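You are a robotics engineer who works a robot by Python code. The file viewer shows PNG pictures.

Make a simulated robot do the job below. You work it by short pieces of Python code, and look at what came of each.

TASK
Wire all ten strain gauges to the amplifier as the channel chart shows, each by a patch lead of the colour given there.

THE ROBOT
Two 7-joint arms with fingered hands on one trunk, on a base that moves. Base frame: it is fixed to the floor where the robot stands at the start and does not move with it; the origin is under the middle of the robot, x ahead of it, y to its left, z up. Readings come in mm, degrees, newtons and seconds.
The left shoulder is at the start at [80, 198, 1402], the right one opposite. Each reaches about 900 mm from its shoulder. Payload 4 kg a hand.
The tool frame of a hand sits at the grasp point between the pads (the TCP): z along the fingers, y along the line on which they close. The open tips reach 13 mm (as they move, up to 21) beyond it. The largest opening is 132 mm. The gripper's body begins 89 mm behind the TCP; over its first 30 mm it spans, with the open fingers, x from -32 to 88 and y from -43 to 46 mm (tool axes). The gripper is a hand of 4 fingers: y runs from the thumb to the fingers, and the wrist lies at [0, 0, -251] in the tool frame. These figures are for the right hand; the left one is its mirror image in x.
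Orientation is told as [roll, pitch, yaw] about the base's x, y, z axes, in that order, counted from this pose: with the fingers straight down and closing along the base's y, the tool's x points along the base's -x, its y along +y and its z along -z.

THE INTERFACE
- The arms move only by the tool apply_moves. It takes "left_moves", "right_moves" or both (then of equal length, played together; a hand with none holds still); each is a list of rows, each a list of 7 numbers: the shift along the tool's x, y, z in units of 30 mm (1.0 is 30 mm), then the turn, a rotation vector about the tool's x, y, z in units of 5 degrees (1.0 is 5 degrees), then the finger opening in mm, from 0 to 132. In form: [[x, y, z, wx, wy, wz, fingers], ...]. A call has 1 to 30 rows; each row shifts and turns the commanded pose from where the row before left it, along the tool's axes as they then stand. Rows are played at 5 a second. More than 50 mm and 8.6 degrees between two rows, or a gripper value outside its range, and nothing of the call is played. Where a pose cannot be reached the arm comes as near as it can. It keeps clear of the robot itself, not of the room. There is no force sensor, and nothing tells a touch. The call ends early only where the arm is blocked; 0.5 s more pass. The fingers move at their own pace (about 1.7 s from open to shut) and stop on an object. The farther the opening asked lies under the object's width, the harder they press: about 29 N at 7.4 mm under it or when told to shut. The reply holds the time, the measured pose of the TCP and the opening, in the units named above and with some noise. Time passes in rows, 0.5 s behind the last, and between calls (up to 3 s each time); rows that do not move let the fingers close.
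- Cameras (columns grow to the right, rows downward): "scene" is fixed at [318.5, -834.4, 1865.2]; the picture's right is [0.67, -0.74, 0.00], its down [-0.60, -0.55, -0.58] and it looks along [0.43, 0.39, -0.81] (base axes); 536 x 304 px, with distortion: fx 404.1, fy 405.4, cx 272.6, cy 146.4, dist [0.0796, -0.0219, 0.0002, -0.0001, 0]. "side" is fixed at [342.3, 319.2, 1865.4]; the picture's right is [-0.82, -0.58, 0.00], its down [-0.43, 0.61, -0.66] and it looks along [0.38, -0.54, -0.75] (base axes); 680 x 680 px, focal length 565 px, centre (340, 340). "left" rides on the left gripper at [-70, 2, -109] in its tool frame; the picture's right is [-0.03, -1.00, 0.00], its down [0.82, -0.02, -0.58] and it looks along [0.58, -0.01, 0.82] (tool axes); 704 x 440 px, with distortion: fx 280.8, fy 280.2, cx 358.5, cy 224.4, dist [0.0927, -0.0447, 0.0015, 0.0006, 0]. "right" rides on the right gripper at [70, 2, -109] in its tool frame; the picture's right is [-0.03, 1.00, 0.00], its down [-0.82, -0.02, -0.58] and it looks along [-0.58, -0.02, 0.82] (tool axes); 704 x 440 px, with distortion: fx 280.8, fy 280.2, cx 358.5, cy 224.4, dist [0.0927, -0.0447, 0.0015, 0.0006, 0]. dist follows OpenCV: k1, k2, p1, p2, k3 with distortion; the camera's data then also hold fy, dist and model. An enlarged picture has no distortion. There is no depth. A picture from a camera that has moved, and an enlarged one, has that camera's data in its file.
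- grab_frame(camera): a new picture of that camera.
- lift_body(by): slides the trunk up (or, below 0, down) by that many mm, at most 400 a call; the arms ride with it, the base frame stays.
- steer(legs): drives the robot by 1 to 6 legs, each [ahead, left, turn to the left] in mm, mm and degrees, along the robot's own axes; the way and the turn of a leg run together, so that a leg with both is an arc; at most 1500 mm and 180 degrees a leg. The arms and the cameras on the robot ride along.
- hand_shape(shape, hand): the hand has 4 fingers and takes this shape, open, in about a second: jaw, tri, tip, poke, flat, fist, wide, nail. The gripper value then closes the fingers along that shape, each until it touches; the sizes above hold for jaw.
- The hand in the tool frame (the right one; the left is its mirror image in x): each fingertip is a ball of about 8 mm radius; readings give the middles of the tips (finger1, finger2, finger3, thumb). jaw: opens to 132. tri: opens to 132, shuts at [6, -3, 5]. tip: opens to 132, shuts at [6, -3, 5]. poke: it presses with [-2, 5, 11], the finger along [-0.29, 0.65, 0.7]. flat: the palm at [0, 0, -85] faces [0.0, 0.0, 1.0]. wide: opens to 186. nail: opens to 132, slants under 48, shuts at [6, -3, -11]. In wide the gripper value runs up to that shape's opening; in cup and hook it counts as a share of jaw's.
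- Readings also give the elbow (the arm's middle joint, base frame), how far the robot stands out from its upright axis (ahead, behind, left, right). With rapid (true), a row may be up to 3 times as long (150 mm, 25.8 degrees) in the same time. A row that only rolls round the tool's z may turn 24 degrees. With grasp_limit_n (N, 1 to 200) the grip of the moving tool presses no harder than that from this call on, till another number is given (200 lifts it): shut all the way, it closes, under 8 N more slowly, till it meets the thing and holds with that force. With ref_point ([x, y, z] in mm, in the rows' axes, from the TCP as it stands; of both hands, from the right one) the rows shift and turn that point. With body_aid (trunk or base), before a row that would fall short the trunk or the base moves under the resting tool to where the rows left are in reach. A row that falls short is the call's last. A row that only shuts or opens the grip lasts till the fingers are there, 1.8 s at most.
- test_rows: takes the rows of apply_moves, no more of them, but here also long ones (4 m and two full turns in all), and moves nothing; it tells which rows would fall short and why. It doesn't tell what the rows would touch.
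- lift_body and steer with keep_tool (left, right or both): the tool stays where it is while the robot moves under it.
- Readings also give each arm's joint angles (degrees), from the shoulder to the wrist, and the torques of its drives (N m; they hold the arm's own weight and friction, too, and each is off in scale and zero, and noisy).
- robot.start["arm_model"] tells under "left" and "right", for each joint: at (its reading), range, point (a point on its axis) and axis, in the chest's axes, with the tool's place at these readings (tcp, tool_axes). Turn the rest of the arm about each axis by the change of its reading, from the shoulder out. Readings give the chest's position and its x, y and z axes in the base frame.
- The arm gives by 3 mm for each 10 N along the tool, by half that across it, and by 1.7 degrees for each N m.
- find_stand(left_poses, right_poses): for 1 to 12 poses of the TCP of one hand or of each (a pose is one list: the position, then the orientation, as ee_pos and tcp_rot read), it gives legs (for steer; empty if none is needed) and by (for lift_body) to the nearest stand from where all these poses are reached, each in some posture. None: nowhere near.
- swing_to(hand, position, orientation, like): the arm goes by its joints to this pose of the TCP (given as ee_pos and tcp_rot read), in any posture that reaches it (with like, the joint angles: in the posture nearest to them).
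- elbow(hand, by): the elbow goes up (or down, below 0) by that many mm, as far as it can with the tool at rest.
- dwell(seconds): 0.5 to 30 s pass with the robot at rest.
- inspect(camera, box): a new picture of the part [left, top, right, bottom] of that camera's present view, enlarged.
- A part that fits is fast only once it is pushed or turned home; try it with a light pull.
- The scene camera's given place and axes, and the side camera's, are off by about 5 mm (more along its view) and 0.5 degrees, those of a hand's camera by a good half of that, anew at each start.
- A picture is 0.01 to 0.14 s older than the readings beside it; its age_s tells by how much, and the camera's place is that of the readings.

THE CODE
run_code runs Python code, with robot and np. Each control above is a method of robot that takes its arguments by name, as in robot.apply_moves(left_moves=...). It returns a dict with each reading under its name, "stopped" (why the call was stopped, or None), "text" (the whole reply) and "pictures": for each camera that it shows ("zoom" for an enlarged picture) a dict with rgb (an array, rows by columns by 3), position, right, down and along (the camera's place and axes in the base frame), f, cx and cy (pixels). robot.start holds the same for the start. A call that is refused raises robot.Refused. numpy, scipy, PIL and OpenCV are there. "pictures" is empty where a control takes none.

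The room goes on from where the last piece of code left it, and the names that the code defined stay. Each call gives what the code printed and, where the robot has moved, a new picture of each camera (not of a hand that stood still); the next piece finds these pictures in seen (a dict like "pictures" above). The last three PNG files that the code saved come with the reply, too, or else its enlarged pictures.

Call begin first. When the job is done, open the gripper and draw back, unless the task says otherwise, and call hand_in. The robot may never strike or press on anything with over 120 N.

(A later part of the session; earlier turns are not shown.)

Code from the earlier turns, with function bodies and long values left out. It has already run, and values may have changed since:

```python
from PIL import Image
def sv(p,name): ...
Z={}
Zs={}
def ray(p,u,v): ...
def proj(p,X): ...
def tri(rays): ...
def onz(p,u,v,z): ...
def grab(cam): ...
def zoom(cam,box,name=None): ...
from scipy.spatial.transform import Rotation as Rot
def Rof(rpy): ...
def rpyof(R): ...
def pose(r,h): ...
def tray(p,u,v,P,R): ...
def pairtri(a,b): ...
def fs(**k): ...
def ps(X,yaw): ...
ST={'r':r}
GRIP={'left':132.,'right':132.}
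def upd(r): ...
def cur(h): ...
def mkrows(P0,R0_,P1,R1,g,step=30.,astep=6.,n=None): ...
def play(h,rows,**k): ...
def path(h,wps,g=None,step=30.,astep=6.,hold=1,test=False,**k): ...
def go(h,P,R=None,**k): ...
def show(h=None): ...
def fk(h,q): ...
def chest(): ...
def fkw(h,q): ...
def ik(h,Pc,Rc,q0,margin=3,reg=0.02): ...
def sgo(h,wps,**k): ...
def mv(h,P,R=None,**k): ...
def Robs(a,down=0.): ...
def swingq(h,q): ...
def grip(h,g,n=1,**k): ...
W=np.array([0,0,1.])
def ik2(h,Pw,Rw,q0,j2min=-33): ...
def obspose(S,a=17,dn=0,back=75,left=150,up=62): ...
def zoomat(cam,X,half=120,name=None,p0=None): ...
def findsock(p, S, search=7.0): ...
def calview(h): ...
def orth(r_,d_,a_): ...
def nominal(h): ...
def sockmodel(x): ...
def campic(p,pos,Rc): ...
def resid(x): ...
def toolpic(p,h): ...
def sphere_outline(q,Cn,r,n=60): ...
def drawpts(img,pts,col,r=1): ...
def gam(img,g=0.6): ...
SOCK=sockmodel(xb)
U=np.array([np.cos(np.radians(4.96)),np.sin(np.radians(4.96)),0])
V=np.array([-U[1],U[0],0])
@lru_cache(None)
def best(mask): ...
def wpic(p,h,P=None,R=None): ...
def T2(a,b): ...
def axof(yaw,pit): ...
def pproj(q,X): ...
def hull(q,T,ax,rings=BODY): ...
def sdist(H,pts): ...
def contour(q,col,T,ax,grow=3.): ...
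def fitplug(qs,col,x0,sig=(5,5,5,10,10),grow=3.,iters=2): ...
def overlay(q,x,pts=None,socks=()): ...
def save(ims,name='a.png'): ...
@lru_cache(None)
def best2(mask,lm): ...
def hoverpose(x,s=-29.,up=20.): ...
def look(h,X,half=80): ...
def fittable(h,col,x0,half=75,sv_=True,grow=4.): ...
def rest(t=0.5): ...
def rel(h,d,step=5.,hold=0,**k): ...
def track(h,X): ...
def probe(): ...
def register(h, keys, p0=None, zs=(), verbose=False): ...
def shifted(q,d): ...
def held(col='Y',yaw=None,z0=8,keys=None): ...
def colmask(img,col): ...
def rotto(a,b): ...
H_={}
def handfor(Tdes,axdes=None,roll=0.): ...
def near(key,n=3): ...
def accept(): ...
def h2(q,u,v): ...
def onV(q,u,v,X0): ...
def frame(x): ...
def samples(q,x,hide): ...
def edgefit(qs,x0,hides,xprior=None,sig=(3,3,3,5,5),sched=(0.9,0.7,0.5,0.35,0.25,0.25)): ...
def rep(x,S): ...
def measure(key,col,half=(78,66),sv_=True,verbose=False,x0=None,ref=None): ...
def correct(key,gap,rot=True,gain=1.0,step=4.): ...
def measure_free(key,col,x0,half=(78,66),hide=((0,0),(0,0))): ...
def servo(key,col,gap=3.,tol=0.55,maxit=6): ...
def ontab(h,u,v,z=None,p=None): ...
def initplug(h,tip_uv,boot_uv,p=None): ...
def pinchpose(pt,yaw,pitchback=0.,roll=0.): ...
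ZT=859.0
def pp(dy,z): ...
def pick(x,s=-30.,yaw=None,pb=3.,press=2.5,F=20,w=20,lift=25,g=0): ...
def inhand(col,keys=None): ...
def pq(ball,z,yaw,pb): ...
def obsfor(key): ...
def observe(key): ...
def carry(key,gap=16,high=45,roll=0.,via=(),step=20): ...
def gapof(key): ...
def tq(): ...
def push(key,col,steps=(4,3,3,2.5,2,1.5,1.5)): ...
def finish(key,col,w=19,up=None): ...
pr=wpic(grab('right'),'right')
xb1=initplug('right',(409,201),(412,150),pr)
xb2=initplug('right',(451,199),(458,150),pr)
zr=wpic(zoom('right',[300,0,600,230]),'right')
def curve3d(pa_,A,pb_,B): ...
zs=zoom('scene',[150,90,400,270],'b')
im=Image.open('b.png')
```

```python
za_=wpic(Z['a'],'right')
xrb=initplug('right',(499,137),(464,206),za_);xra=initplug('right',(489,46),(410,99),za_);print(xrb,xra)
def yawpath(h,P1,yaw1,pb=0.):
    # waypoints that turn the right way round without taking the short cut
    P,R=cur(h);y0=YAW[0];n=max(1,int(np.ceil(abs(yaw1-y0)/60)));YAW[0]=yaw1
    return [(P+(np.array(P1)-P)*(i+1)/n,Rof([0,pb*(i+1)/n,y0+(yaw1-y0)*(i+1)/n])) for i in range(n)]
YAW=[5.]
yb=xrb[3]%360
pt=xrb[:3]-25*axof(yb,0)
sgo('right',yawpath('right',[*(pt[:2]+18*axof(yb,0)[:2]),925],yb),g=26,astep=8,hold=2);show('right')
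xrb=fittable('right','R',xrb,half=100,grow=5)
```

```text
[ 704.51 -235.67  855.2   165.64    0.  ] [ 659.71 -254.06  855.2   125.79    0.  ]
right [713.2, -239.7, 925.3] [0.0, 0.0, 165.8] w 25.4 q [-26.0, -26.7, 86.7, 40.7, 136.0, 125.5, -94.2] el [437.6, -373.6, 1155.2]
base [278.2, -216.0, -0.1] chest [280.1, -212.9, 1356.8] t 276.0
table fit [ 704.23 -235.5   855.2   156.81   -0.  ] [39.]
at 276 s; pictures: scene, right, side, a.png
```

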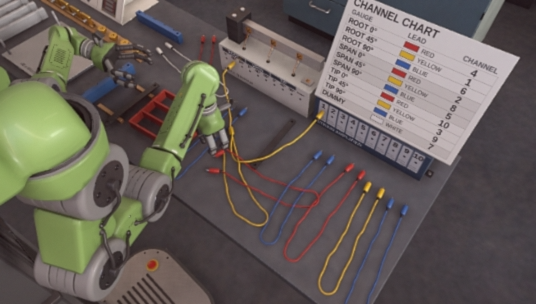

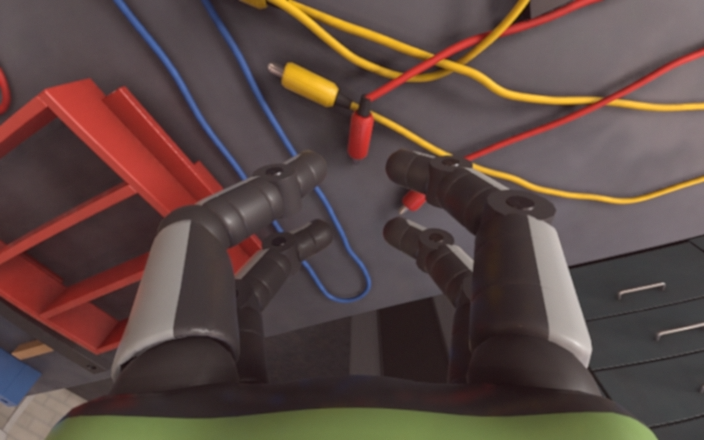

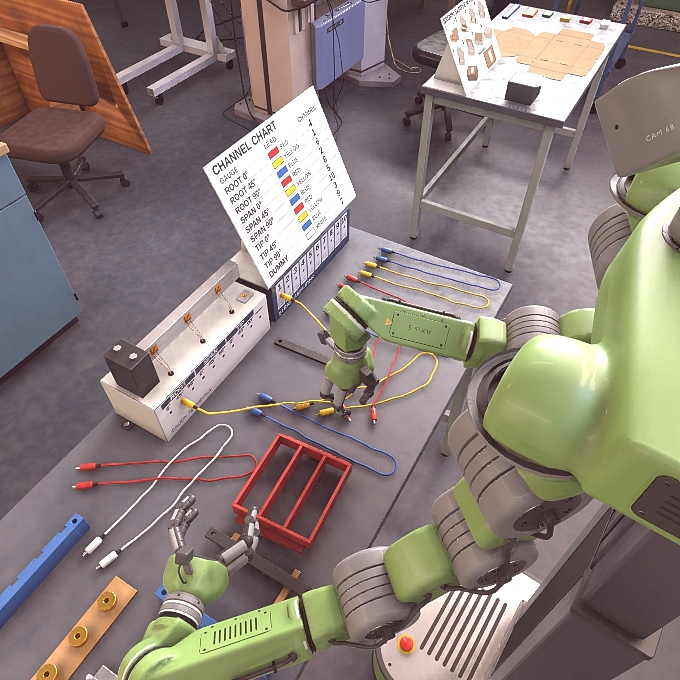

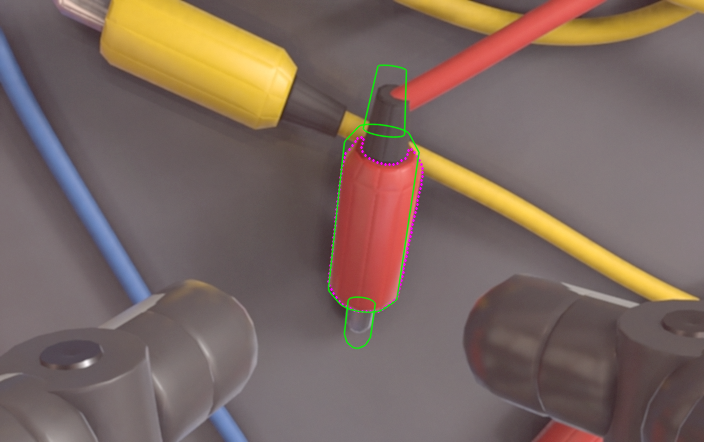

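```python
def Ryp(yaw,pb): return Rof([0,pb,yaw])
def rearpose(pt,yaw,pb=-8):
    R=Ryp(yaw,pb);return np.array(pt,float)-R@np.array([18,0,5.]),R
def pickrear(x,s=-24,yaw=None,pb=-8,F=10,w=21,press=1.0,lift=30,z=None):
    pt=np.array([x[0],x[1],0])+s*axof(x[3],0);yaw=x[3] if yaw is None else yaw
    f=lambda z:rearpose([pt[0],pt[1],z],yaw,pb)
    sgo('right',[f(ZT+16)],g=w,step=10,hold=1)
    sgo('right',[f(ZT-press if z is None else z)],step=4,hold=1);r=ST['r'];print('down',r['right_ee_pos'],r['right_joint torques'][1:4])
    a=gam(zoom('right',[230,100,490,262])['rgb'],.7)
    grip('right',0,2,grasp_limit_n=F);r=ST['r'];print('shut',r['right_ee_pos'],r['right_fingertips'])
    rel('right',[0,0,lift],step=6,hold=1);print('up',ST['r']['right_fingertips'])
    save([a,gam(zoom('right',[230,100,490,262])['rgb'],.7)])
xx=xrb.copy();xx[:2]+=np.array([1.0,-1.0])
pickrear(xx,s=-23,yaw=157,pb=-10);YAW[0]=157
```

```text
down [711.1, -236.3, 866.9] [12.11, 9.35, 4.67]
shut [712.1, -236.9, 866.7] [[17.9, 14.9, 4.9], [-18.3, 9.6, 4.6], [-18.0, -8.4, 4.8], [17.3, -12.9, 5.1]]
up [[18.5, 6.8, 4.1], [-18.3, 5.5, 5.8], [-17.8, -5.6, 6.6], [17.5, -4.0, 5.3]]
at 282 s; pictures: scene, right, side, a.png
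```

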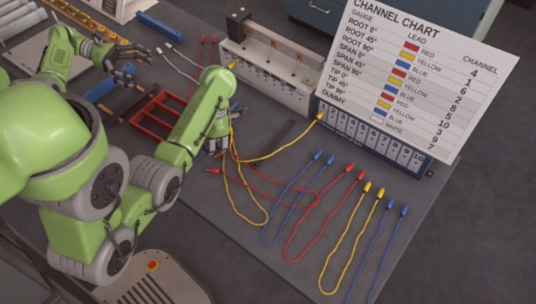

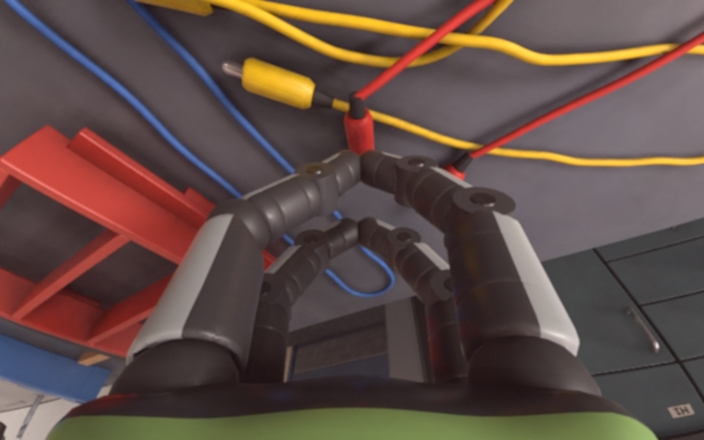

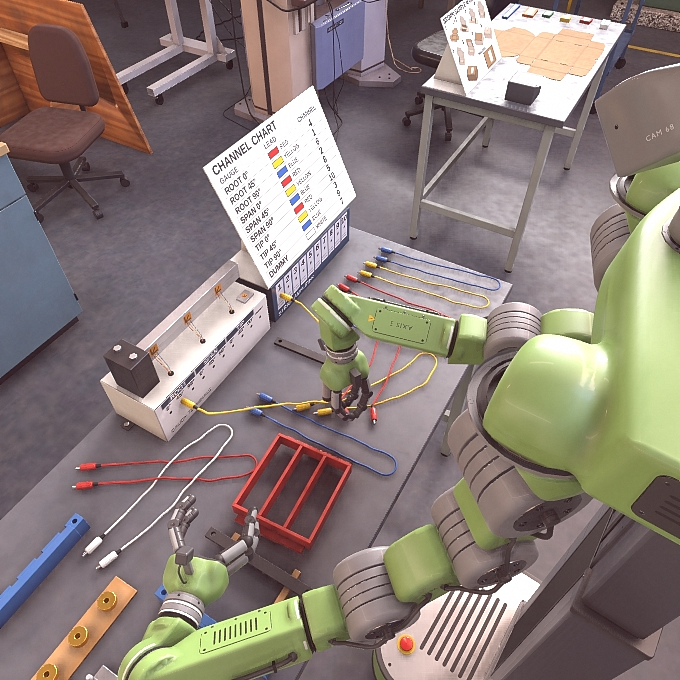

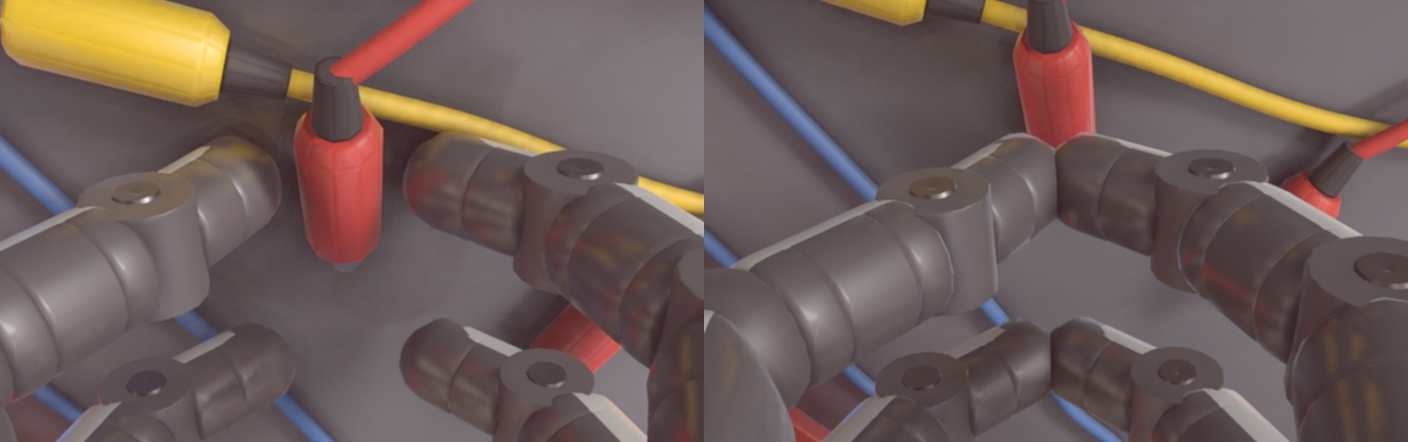

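```python
def sep(pair):
    f=ST['r']['right_fingertips'];return f[1][1]-f[2][1] if pair=='front' else f[0][1]-f[3][1]
def closeon(pair,F,g=0,target=24.5):
    grip('right',g,2,grasp_limit_n=F);log=[sep(pair)]
    for i in range(5):
        if log[-1]<target and len(log)>1 and abs(log[-1]-log[-2])<1.2: break
        rest(0.6);log.append(sep(pair))
    print('closing',np.round(log,1),ST['r']['right_ee_pos'],ST['r']['right_fingertips'],ST['r']['right_joint torques'][1:4]);return log[-1]
def pickrear(x,s=-24,yaw=None,pb=-8,F=12,w=21,press=0.,lift=30,z=None):
    pt=np.array([x[0],x[1],0])+s*axof(x[3],0);yaw=x[3] if yaw is None else yaw
    f=lambda z:rearpose([pt[0],pt[1],z],yaw,pb)
    grip('right',w,2,grasp_limit_n=200)
    sgo('right',[f(ZT+16)],step=10,hold=1)
    sgo('right',[f(ZT-press if z is None else z)],step=4,hold=1);r=ST['r'];print('down',r['right_ee_pos'],r['right_joint torques'][1:4])
    a=gam(zoom('right',[230,100,490,262])['rgb'],.7)
    closeon('rear',F)
    rel('right',[0,0,lift],step=6,hold=1);print('up',ST['r']['right_fingertips'])
    save([a,gam(zoom('right',[230,100,490,262])['rgb'],.7)])
pickrear(xx,s=-24,yaw=157,pb=-10,F=15,press=-0.3)
```

```text
down [711.2, -238.1, 867.0] [11.9, 10.0, 4.86]
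closing [27.6 22.5 22.5] [712.0, -238.0, 866.6] [[18.5, 13.1, 4.6], [-17.9, 4.5, 5.9], [-17.6, -4.3, 5.3], [18.6, -9.4, 5.3]] [12.02, 10.34, 4.87]
up [[17.4, 14.0, 4.4], [-18.5, 6.1, 6.1], [-17.6, -4.3, 5.3], [18.0, -11.4, 5.8]]
at 292 s; pictures: scene, side, a.png
```

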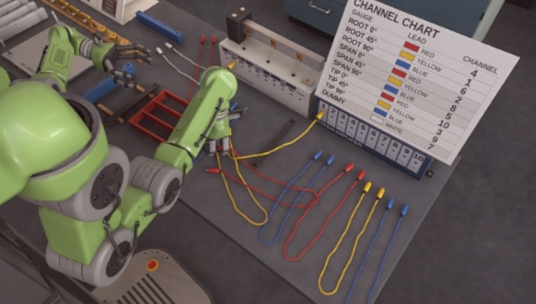

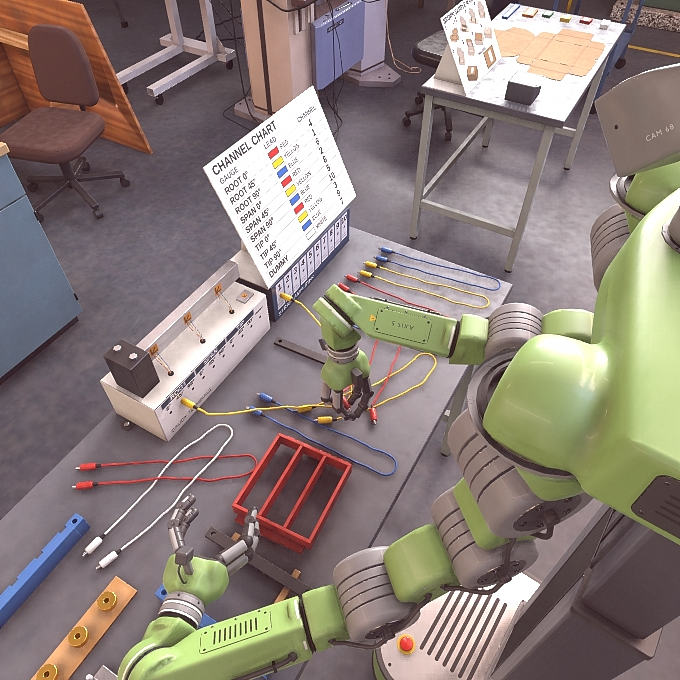

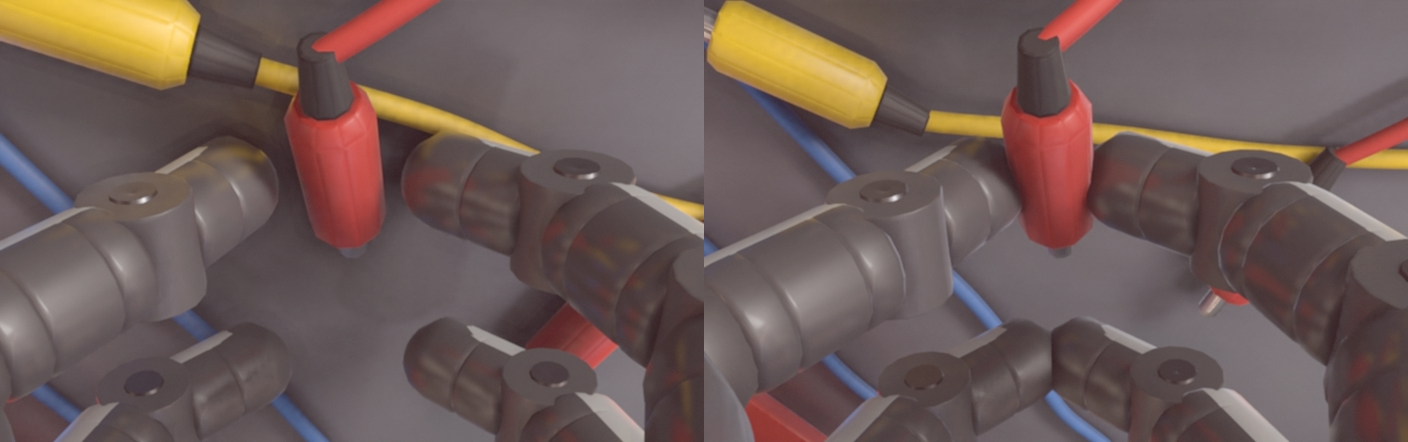

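```python
P,R=cur('right');p0l,zl=look('left',P,70);save([gam(zl['rgb'],.7),gam(grab('right')['rgb'],.8)])
```

```text
Traceback (most recent call last):
  File "code67", line 2, in <module>
    P,R=cur('right');p0l,zl=look('left',P,70);save([gam(zl['rgb'],.7),gam(grab('right')['rgb'],.8)])
                                              ~~~~^^^^^^^^^^^^^^^^^^^^^^^^^^^^^^^^^^^^^^^^^^^^^^^^^^
  File "code29", line 63, in save
    Image.fromarray(np.hstack(ims)).save(name)
                    ~~~~~~~~~^^^^^
ValueError: all the input array dimensions except for the concatenation axis must match exactly, but along dimension 0, the array at index 0 has size 442 and the array at index 1 has size 440
at 292 s; pictures: 630_zoom.png
```

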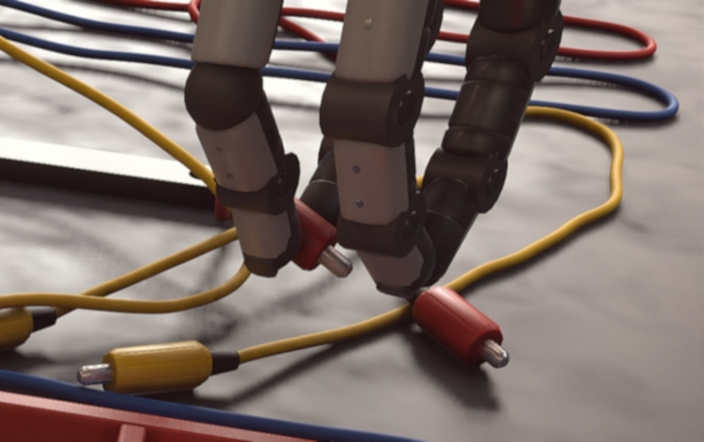

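```python
def save(ims,name='a.png'):
    h=max(i.shape[0] for i in ims);Image.fromarray(np.hstack([np.pad(i,((0,h-i.shape[0]),(0,0),(0,0))) for i in ims])).save(name)
sgo('right',[rearpose([750,-240,912],115,-10),rearpose([800,-255,915],65,-10),rearpose([870,-268,905],25,-10)],step=12,astep=6,hold=1);YAW[0]=25
print(ST['r']['right_fingertips']);show('right')
P,R=cur('right');p0l,zl=look('left',P,110);save([gam(zl['rgb'],.7)])
```

```text
[[17.4, 14.0, 4.4], [-18.5, 6.1, 6.1], [-17.6, -4.3, 5.3], [18.0, -11.4, 5.8]]
right [885.4, -260.8, 913.3] [0.2, -10.0, 24.8] w 3.0 q [-15.3, 12.8, 44.1, 45.1, 145.2, 112.4, 43.8] el [546.4, -362.4, 1132.0]
base [278.2, -216.0, -0.1] chest [281.7, -212.3, 1360.0] t 296.8
at 297 s; pictures: scene, right, side, a.png
```

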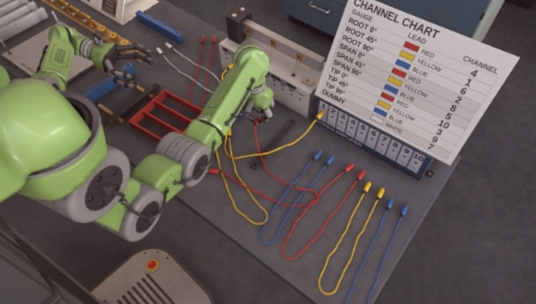

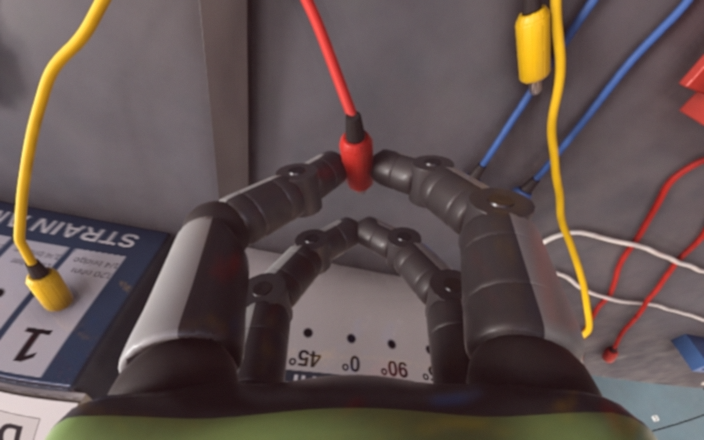

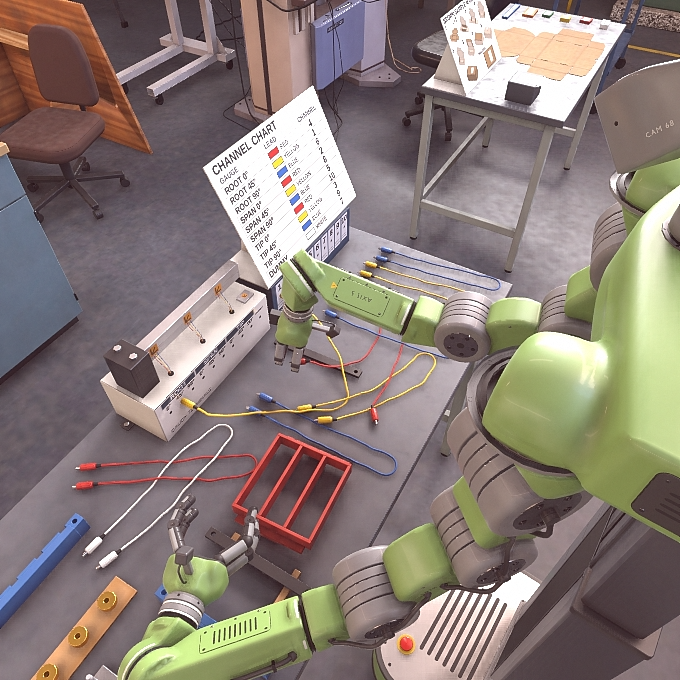

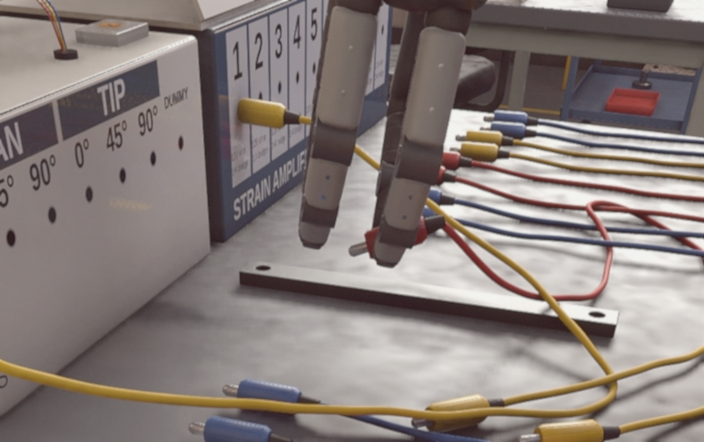

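```python
sgo('right',[rearpose([875,-266,ZT+3],28,-6)],step=6,hold=1)
grip('right',22,2,grasp_limit_n=200)
sgo('right',[rearpose([875,-266,ZT+25],28,-6)],step=8,hold=0)
xr=np.array([895,-255,855,30,0])
mv('right',*hoverpose(xr,up=35),hold=3);rest(1.0)
xr=fittable('right','R',xr,half=100,grow=8)
```

```text
table fit [ 892.93 -262.3   855.2     8.01   -0.  ] [46.]
at 303 s; pictures: scene, right, side, a.png
```

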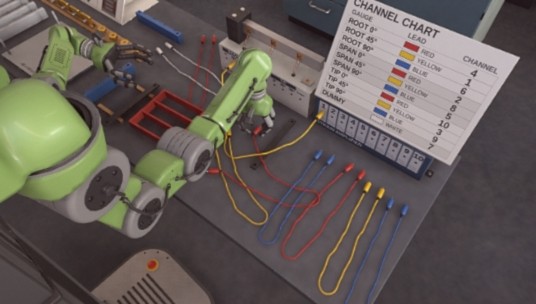

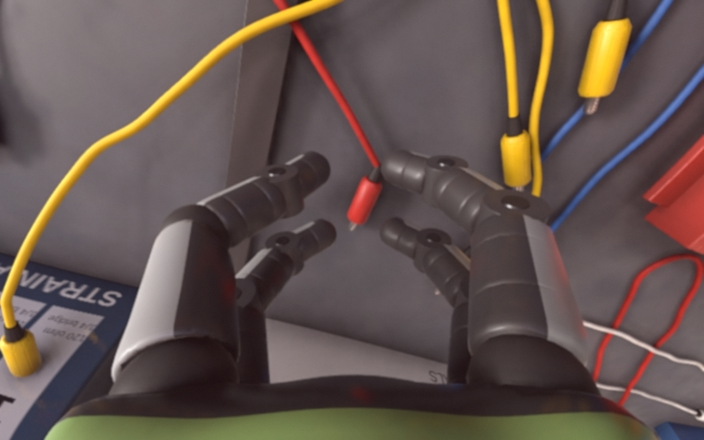

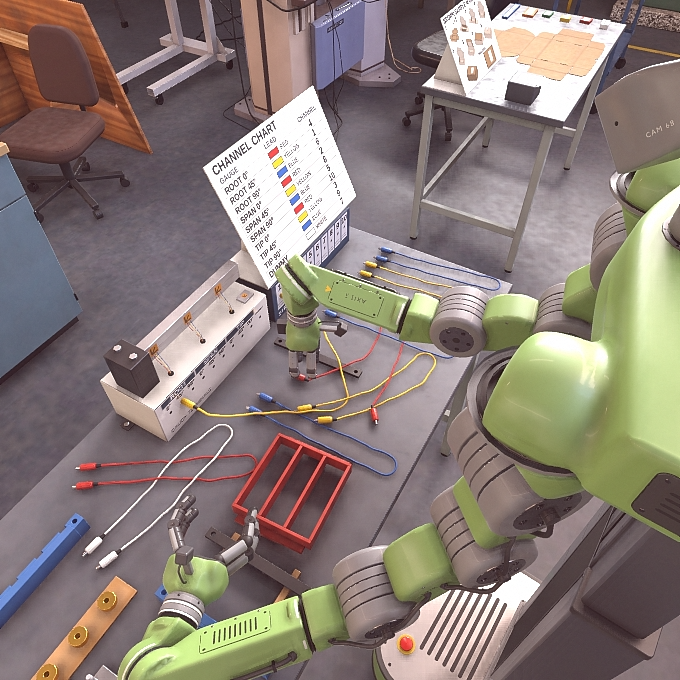

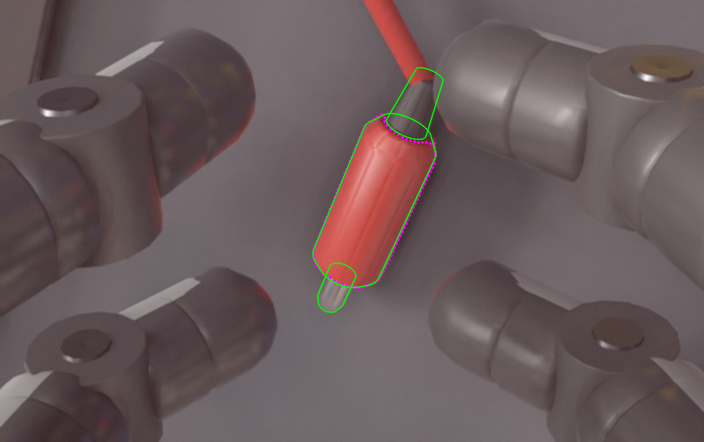

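```python
def stand(x,y,keep=None):
    b=ST['r']['robot x, y, heading'];d=Rot.from_euler('z',-b[2],degrees=True).apply([x-b[0],y-b[1],0])
    k={'keep_tool':keep} if keep else {}
    r=upd(robot.steer(legs=[[float(d[0]),float(d[1]),float(-b[2]) if abs(b[2])>0.4 else 0.]],**k));print('base',r['robot x, y, heading']);return r
mv('right',[830,-290,935],Rof([0,0,22]));YAW[0]=22
stand(447,-215,keep='right');show()
observe('A2')
```

```text
base [452.1, -215.1, -0.2]
left [908.0, 102.2, 973.2] [-1.6, -80.0, -64.1] w 87.3 q [51.8, 2.7, 35.3, 46.2, 142.1, -155.1, 54.8] el [621.1, 88.1, 1088.1]
right [833.5, -289.5, 935.6] [-0.1, -0.4, 22.2] w 24.0 q [-22.4, -38.0, 74.1, 73.8, 125.2, 140.9, 35.3] el [552.5, -403.3, 1113.6]
base [452.1, -215.1, -0.2] chest [451.8, -212.9, 1364.2] t 308.7
left [923.1, -289.6, 976.5] [-4.1, -82.0, -66.9] w 91.1 q [-6.7, -22.6, 35.1, 76.4, 102.9, -75.6, 24.3] el [538.6, -16.1, 1052.7]
base [452.1, -215.0, -0.2] chest [451.5, -214.5, 1366.1] t 312.6
at 313 s; pictures: scene, right, left, side
```

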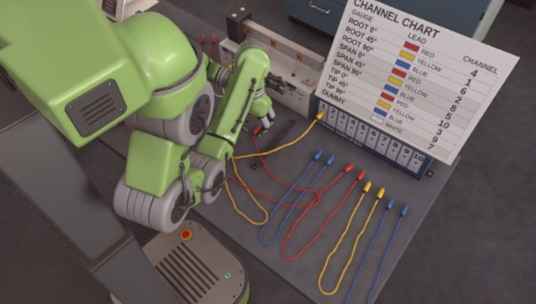

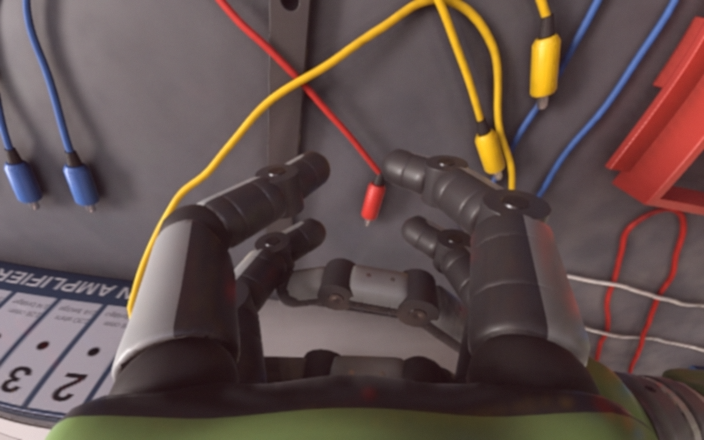

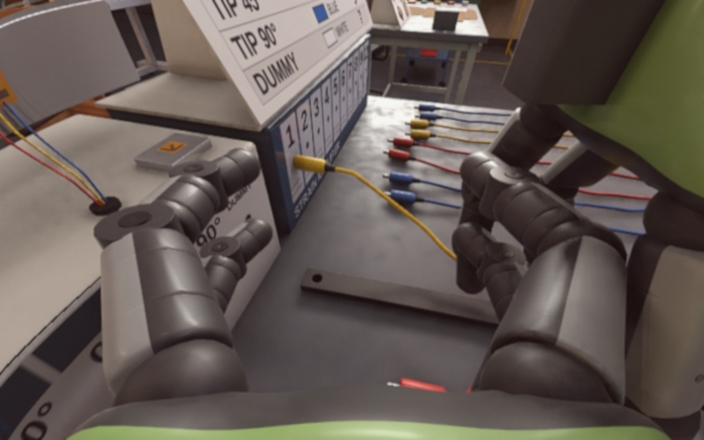

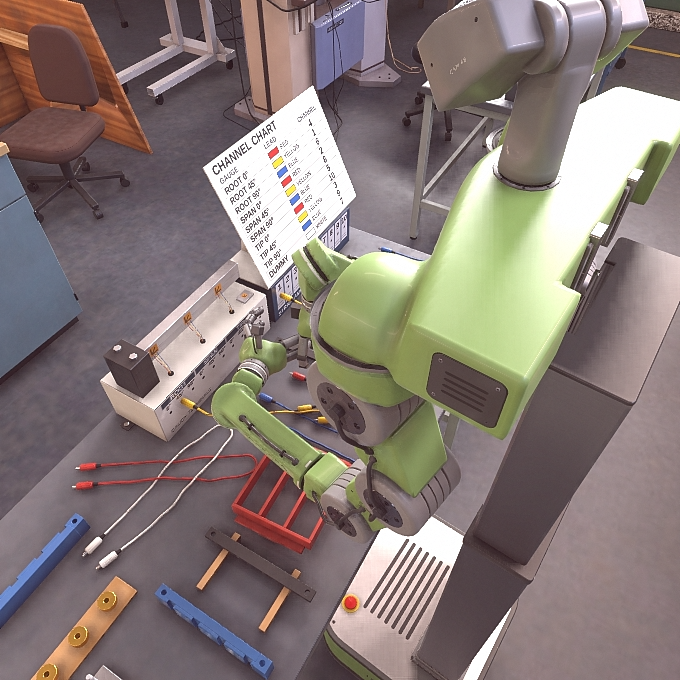

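```python
print(ST['r']['right_fingertips'],ST['r']['left_fingertips'],ST['r']['left_joint torques'],ST['r']['right_joint torques'])
P,R=cur('left')
sgo('left',[(P+[8,30,0],R),(P+[0,200,12],R)],step=15,hold=1);show()
print(ST['r']['right_fingertips'],ST['r']['left_fingertips'])
def spheres(h,P,R,w):
    sx=1 if h=='right' else -1;L=[]
    yo=w/2+8;yk=max(40,yo*0.5+33)
    for x_ in(-18,18):
        for s_ in(-1,1): L+=[(x_,s_*yo,5,11),(x_,s_*(yo+yk+6)/2,-15,14),(x_,s_*yk,-42,16),(x_,s_*(yk+28)/2,-70,17)]
    L+=[(0,0,-110,52),(0,0,-150,45),(0,0,-195,42),(0,0,-245,50),(sx*75,0,-118,26),(sx*55,0,-145,22)]
    L=np.array(L,float);return P+L[:,:3]@R.T,L[:,3]
def handgap(h,P,R):
    o='left' if h=='right' else 'right';a,ra=spheres(h,P,R,GRIP[h]);b,rb=spheres(o,*cur(o),GRIP[o])
    return (np.linalg.norm(a[:,None]-b[None],axis=2)-ra[:,None]-rb[None]).min()
def panelgap(h,P,R):
    a,ra=spheres(h,P,R,GRIP[h]);d=(SOCK['A1']-a)@U;v=(a-SOCK['A1'])@V;z=a[:,2];g=np.full(len(a),999.)
    def box(d0,d1,v0,v1,z1): return np.sqrt(np.maximum(0,np.maximum(d-d0,d1-d))**2+np.maximum(0,np.maximum(v0-v,v-v1))**2+np.maximum(0,z-z1)**2)
    g=np.minimum(g,box(0,-130,-340,425,964));g=np.minimum(g,box(-25,-110,340,410,1045));g=np.minimum(g,box(-45,-80,50,360,1030))
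    dc=(d+4+(z-964)*0.45)*0.91;ch=np.sqrt(np.maximum(0,dc)**2+np.maximum(0,np.maximum(-385-v,v-40))**2+np.maximum(0,np.maximum(z-1255,964-z))**2);g=np.minimum(g,ch)
    return (g-ra).min()
def sgo(h,wps,check=True,**k):
    if check:
        P,R=cur(h);g0=handgap(h,P,R);p0=panelgap(h,P,R)
        for P1,R1 in wps:
            P1=np.array(P1,float);R1=R if R1 is None else R1;w=Rot.from_matrix(R.T@R1).as_rotvec()
            for t in np.linspace(0,1,max(2,int(np.linalg.norm(P1-P)/15)+2,int(np.linalg.norm(w)/0.15)+2))[1:]:
                Pt,Rt=P+(P1-P)*t,R@Rot.from_rotvec(w*t).as_matrix()
                if handgap(h,Pt,Rt)<min(12,g0-1): raise RuntimeError(f'hands too near at {Pt}: {handgap(h,Pt,Rt):.0f}')
                if panelgap(h,Pt,Rt)<min(2,p0-1): raise RuntimeError(f'panel too near at {Pt}: {panelgap(h,Pt,Rt):.0f}')
            P,R=P1,R1
    t=path(h,wps,test=True,**{a:b for a,b in k.items() if a in('step','astep')})
    if not t.startswith('every row'): raise RuntimeError(t[:700])
    return path(h,wps,**k)
print(handgap('right',*cur('right')),panelgap('right',*cur('right')),panelgap('left',*cur('left')))
mv('right',*hoverpose([xr[0],xr[1],0,20],up=35),hold=2)
xr=fittable('right','R',xr,half=100,grow=6)
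```

```text
[[18.1, 19.8, 5.4], [-17.3, 24.8, 6.1], [-17.9, -24.4, 5.8], [18.2, -19.3, 5.2]] [[-17.9, 52.1, 4.8], [17.9, 53.5, 5.2], [18.2, -57.2, 4.5], [-19.2, -51.6, 5.3]] [-5.67, 3.71, 9.09, 4.14, 0.0, -1.29, -0.29] [-3.35, 14.06, 13.56, 7.27, 2.38, 0.25, -0.55]
left [920.1, -93.5, 985.4] [-1.4, -81.7, -68.5] w 91.1 q [27.9, -19.0, 38.2, 70.6, 122.9, -120.5, 40.1] el [563.2, 1.1, 1058.7]
right [832.7, -288.6, 935.4] [-0.1, -0.6, 22.2] w 23.6 q [-22.4, -37.3, 72.8, 74.7, 124.8, 141.5, 34.8] el [553.1, -402.7, 1112.2]
base [452.1, -215.0, -0.2] chest [451.9, -214.2, 1366.1] t 316.2
[[18.1, 19.8, 5.4], [-18.2, 19.9, 4.6], [-18.3, -19.3, 4.3], [18.2, -19.3, 5.2]] [[-17.9, 52.1, 4.8], [17.9, 53.5, 5.2], [18.3, -53.0, 5.5], [-17.6, -54.3, 3.9]]
105.50663754584687 135.0281731028056 9.887614113214877
table fit [ 893.45 -263.27  855.2     8.2    -0.  ] [65.]
at 317 s; pictures: scene, right, left, side, a.png
```

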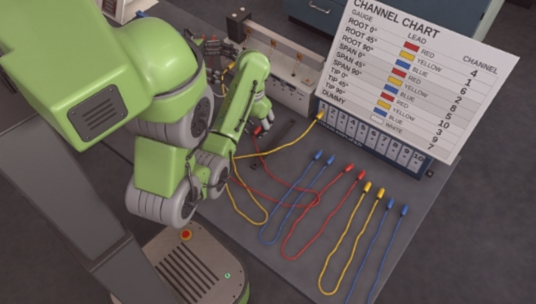

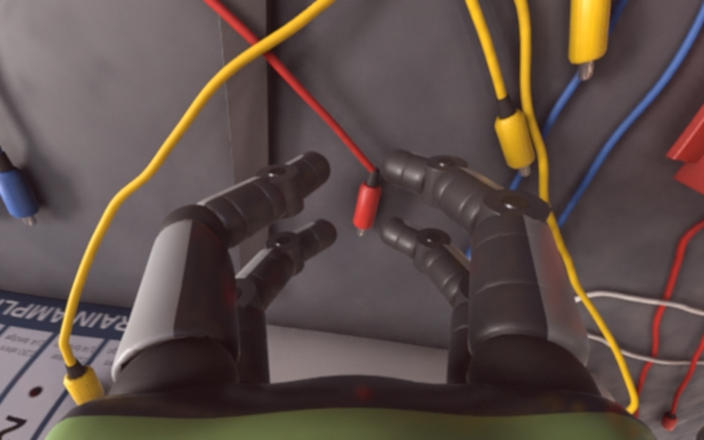

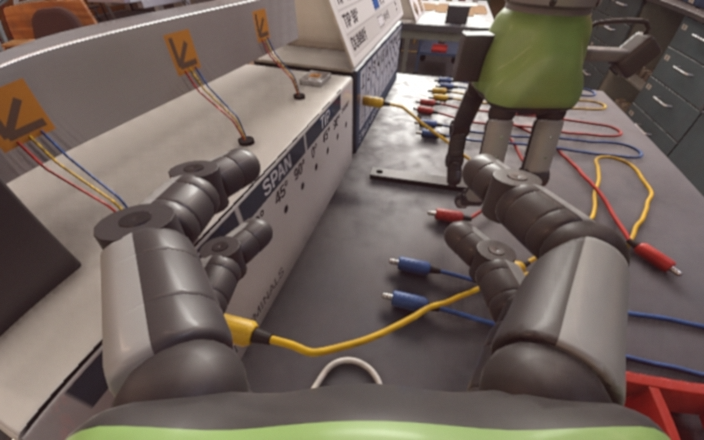

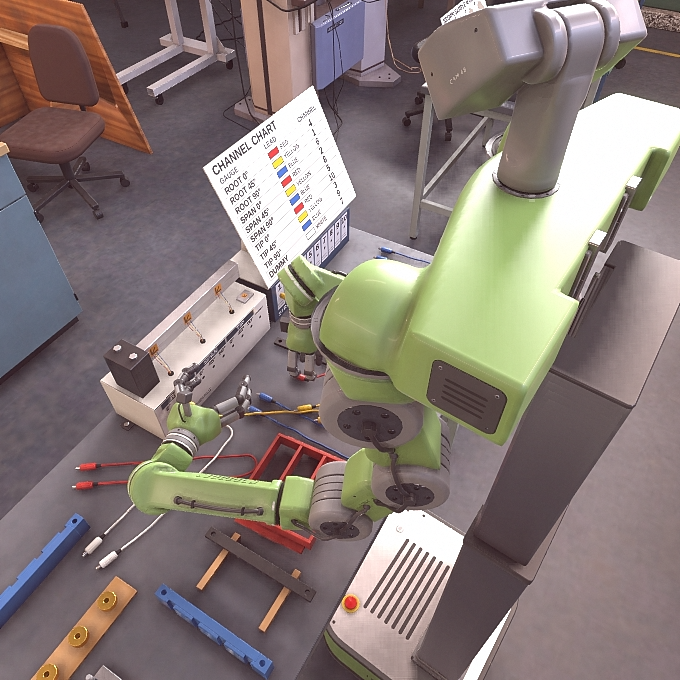

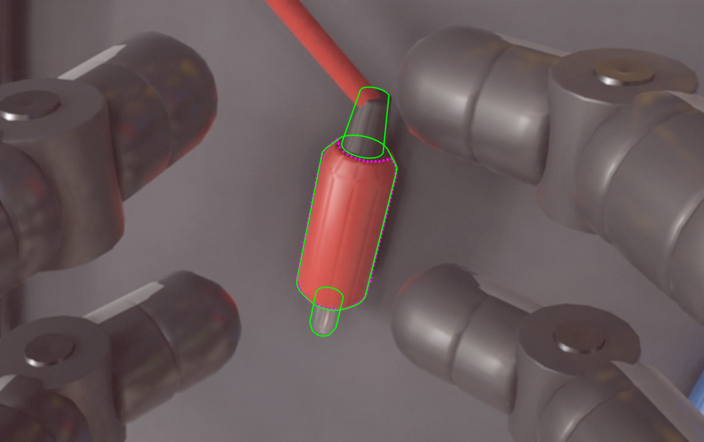

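```python
def pick(x,s=-30.5,yaw=None,pb=3.,press=2.0,F=20,w=22,lift=25,descend=True):
    ax=axof(x[3],0);pt=np.array([x[0],x[1],0])+s*ax;yaw=x[3] if yaw is None else yaw
    f=lambda z:pinchpose([pt[0],pt[1],z],yaw,pb)
    if descend:
        if abs(GRIP['right']-w)>0.1: grip('right',w,2,grasp_limit_n=200)
        sgo('right',[f(ZT+14)],step=8,hold=2)
    sgo('right',[f(ZT-press)],step=4,hold=1);r=ST['r'];print('down',r['right_ee_pos'],r['right_joint torques'][1:4])
    a=gam(zoom('right',[230,130,490,292])['rgb'],.7)
    sp=closeon('front',F);up=0
    while sp>24.5 and up<3:
        rel('right',[0,0,1],hold=3);up+=1;sp=sep('front');print('  eased',sp)
    rel('right',[0,0,lift],step=5,hold=2);print('up',ST['r']['right_fingertips'])
    H_['tip']=np.array([-18+s,0,8.5-(-s)*np.sin(np.radians(pb))]);H_['ax']=Rof([0,pb,0]).T@np.array([1.,0,0]);YAW[0]=yaw
    save([a,gam(zoom('right',[230,130,490,292])['rgb'],.7)])
    return 18<sep('front')<27
print(pick(xr,yaw=22,w=27))
```

```text
down [847.1, -274.3, 865.0] [9.02, 8.41, 4.04]
closing [21.4 16.2 17.2] [847.5, -273.5, 864.0] [[18.6, 6.2, 6.3], [-18.5, 9.3, 3.6], [-18.6, -7.9, 2.5], [18.8, -7.4, 5.7]] [7.27, 8.36, 4.0]
up [[18.6, 6.2, 6.3], [-18.5, 9.3, 3.6], [-18.6, -7.9, 2.5], [18.8, -7.4, 5.7]]
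False
at 326 s; pictures: scene, right, side, a.png
```

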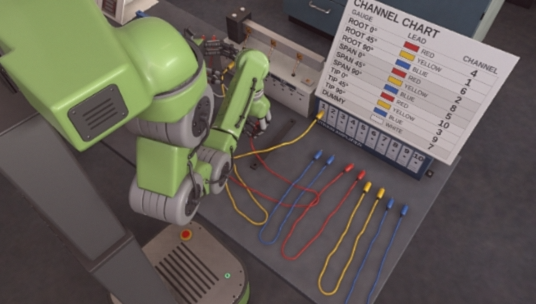

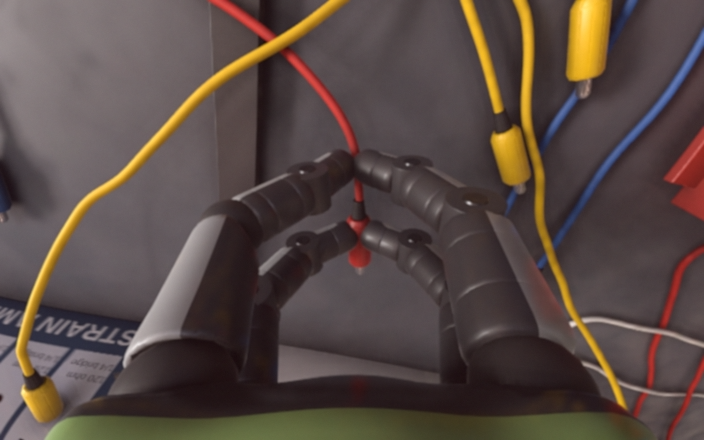

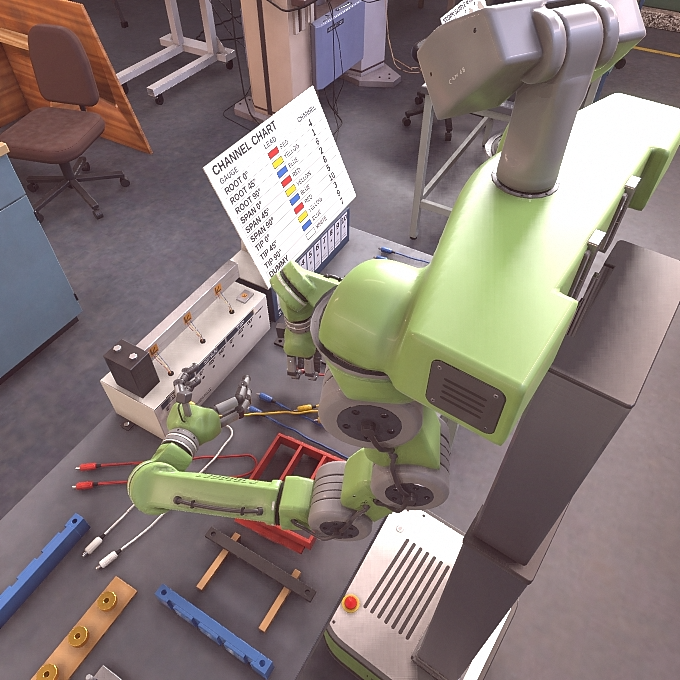

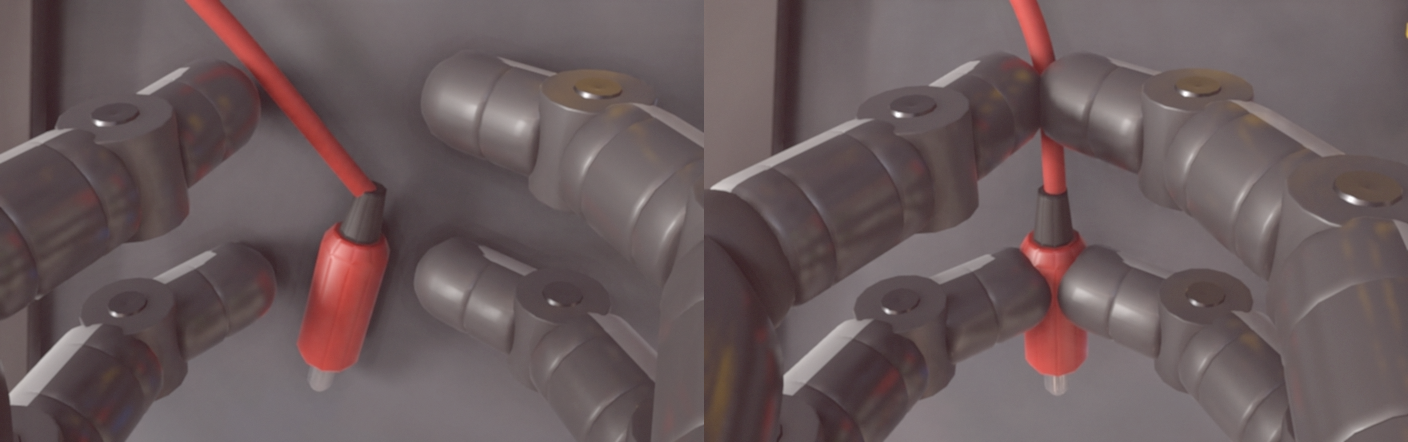

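```python
def ft(): 
    f=ST['r']['right_fingertips'];return f"front sep {f[1][1]-f[2][1]:.1f} z {(f[1][2]+f[2][2])/2:.1f} rear sep {f[0][1]-f[3][1]:.1f} z {(f[0][2]+f[3][2])/2:.1f} tcp z {ST['r']['right_ee_pos'][2]} j3 {tq()[2]} j4 {tq()[3]}"
P,R=cur('right');pt=P+R@[-18,0,5];yw=22
f=lambda z,pb=3:pinchpose([pt[0],pt[1],z],yw,pb)
sgo('right',[f(ZT+4.5)],step=5,hold=1);grip('right',16,2,grasp_limit_n=200);print('open',ft())
sgo('right',[f(ZT-3)],step=3,hold=2);print('down',ft())
a=gam(zoom('right',[230,130,490,292])['rgb'],.7)
for F in (6,10,14,18):
    grip('right',0,2,grasp_limit_n=F);rest(1.0);print(F,ft())
rel('right',[0,0,25],step=5,hold=2);print('up',ft());rest(2.0);print('later',ft())
save([a,gam(zoom('right',[230,130,490,292])['rgb'],.7)])
```

```text
open front sep 32.9 z 5.4 rear sep 31.8 z 5.0 tcp z 870.1 j3 10.1 j4 5.61
down front sep 32.1 z 4.7 rear sep 31.8 z 5.0 tcp z 864.3 j3 7.27 j4 3.49
6 front sep 24.2 z 4.1 rear sep 12.3 z 5.8 tcp z 863.8 j3 7.36 j4 3.7
10 front sep 23.8 z 4.0 rear sep 11.1 z 5.8 tcp z 863.6 j3 7.29 j4 3.29
14 front sep 23.5 z 4.3 rear sep 10.6 z 5.8 tcp z 863.5 j3 7.54 j4 3.37
18 front sep 23.5 z 4.3 rear sep 7.8 z 5.7 tcp z 863.2 j3 7.38 j4 3.93
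up front sep 23.5 z 4.3 rear sep 6.2 z 4.8 tcp z 886.1 j3 10.27 j4 4.97
later front sep 23.5 z 4.3 rear sep 6.2 z 4.8 tcp z 886.0 j3 10.34 j4 5.43
at 340 s; pictures: scene, side, a.png
```

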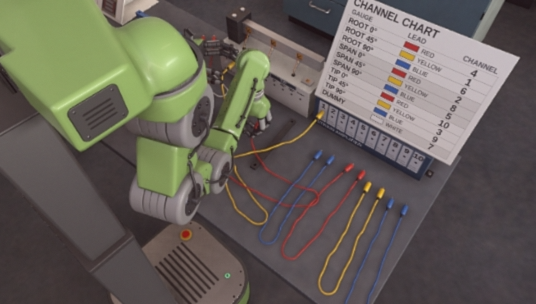

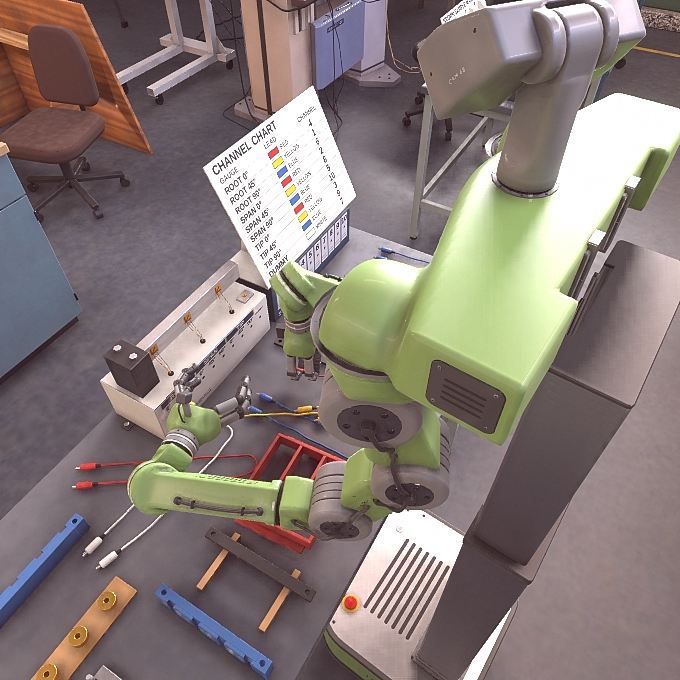

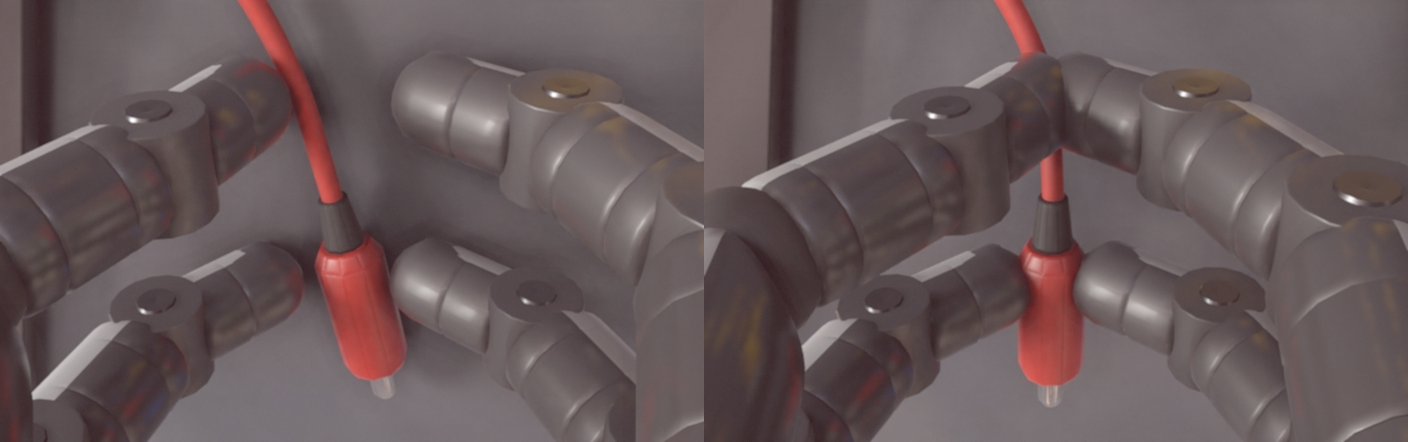

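```python
H_['tip']=np.array([-51,0,6.]);H_['ax']=Rof([0,3,0]).T@np.array([1.,0,0])
def carry(key,gap=16,high=45,roll=0.,via=(),step=20,obsfirst=None):
    P,R=cur('right');S=SOCK[key];P1,R1=handfor(S-60*U+high*W,roll=roll)
    Pl,Rl_=obsfor(key)
    if obsfirst is None: obsfirst=(Pl-cur('left')[0])@V>0
    if obsfirst: observe(key)
    wp=[(np.array([P[0],P[1],max(P[2],P1[2])]),R)]+list(via)+[(P1,R1),handfor(S-40*U+8*W,roll=roll)]
    sgo('right',wp,step=step,hold=0);YAW[0]=5
    if not obsfirst: observe(key)
    sgo('right',[handfor(S-gap*U,roll=roll)],step=8,hold=2);print(ft())
carry('A2');x=measure('A2','R')
```

```text
left [920.2, -293.7, 974.3] [0.0, -82.0, -69.8] w 91.1 q [-7.8, -24.0, 35.2, 78.0, 101.8, -73.0, 23.6] el [530.1, -18.1, 1048.3]
base [452.1, -215.0, -0.2] chest [453.6, -214.4, 1358.6] t 347.1
front sep 21.9 z 4.4 rear sep 6.2 z 4.8 tcp z 926.3 j3 11.42 j4 5.91
A2 gap 14.74 left -1.06 up -0.32 yaw -3.07 pitch 2.19 [[50, 9, 25], [25, 18, 23]] tip/tool [-49.8  -1.3   5.8] socks A2A3 10 / A2 3
at 348 s; pictures: scene, right, left, side, a.png
```

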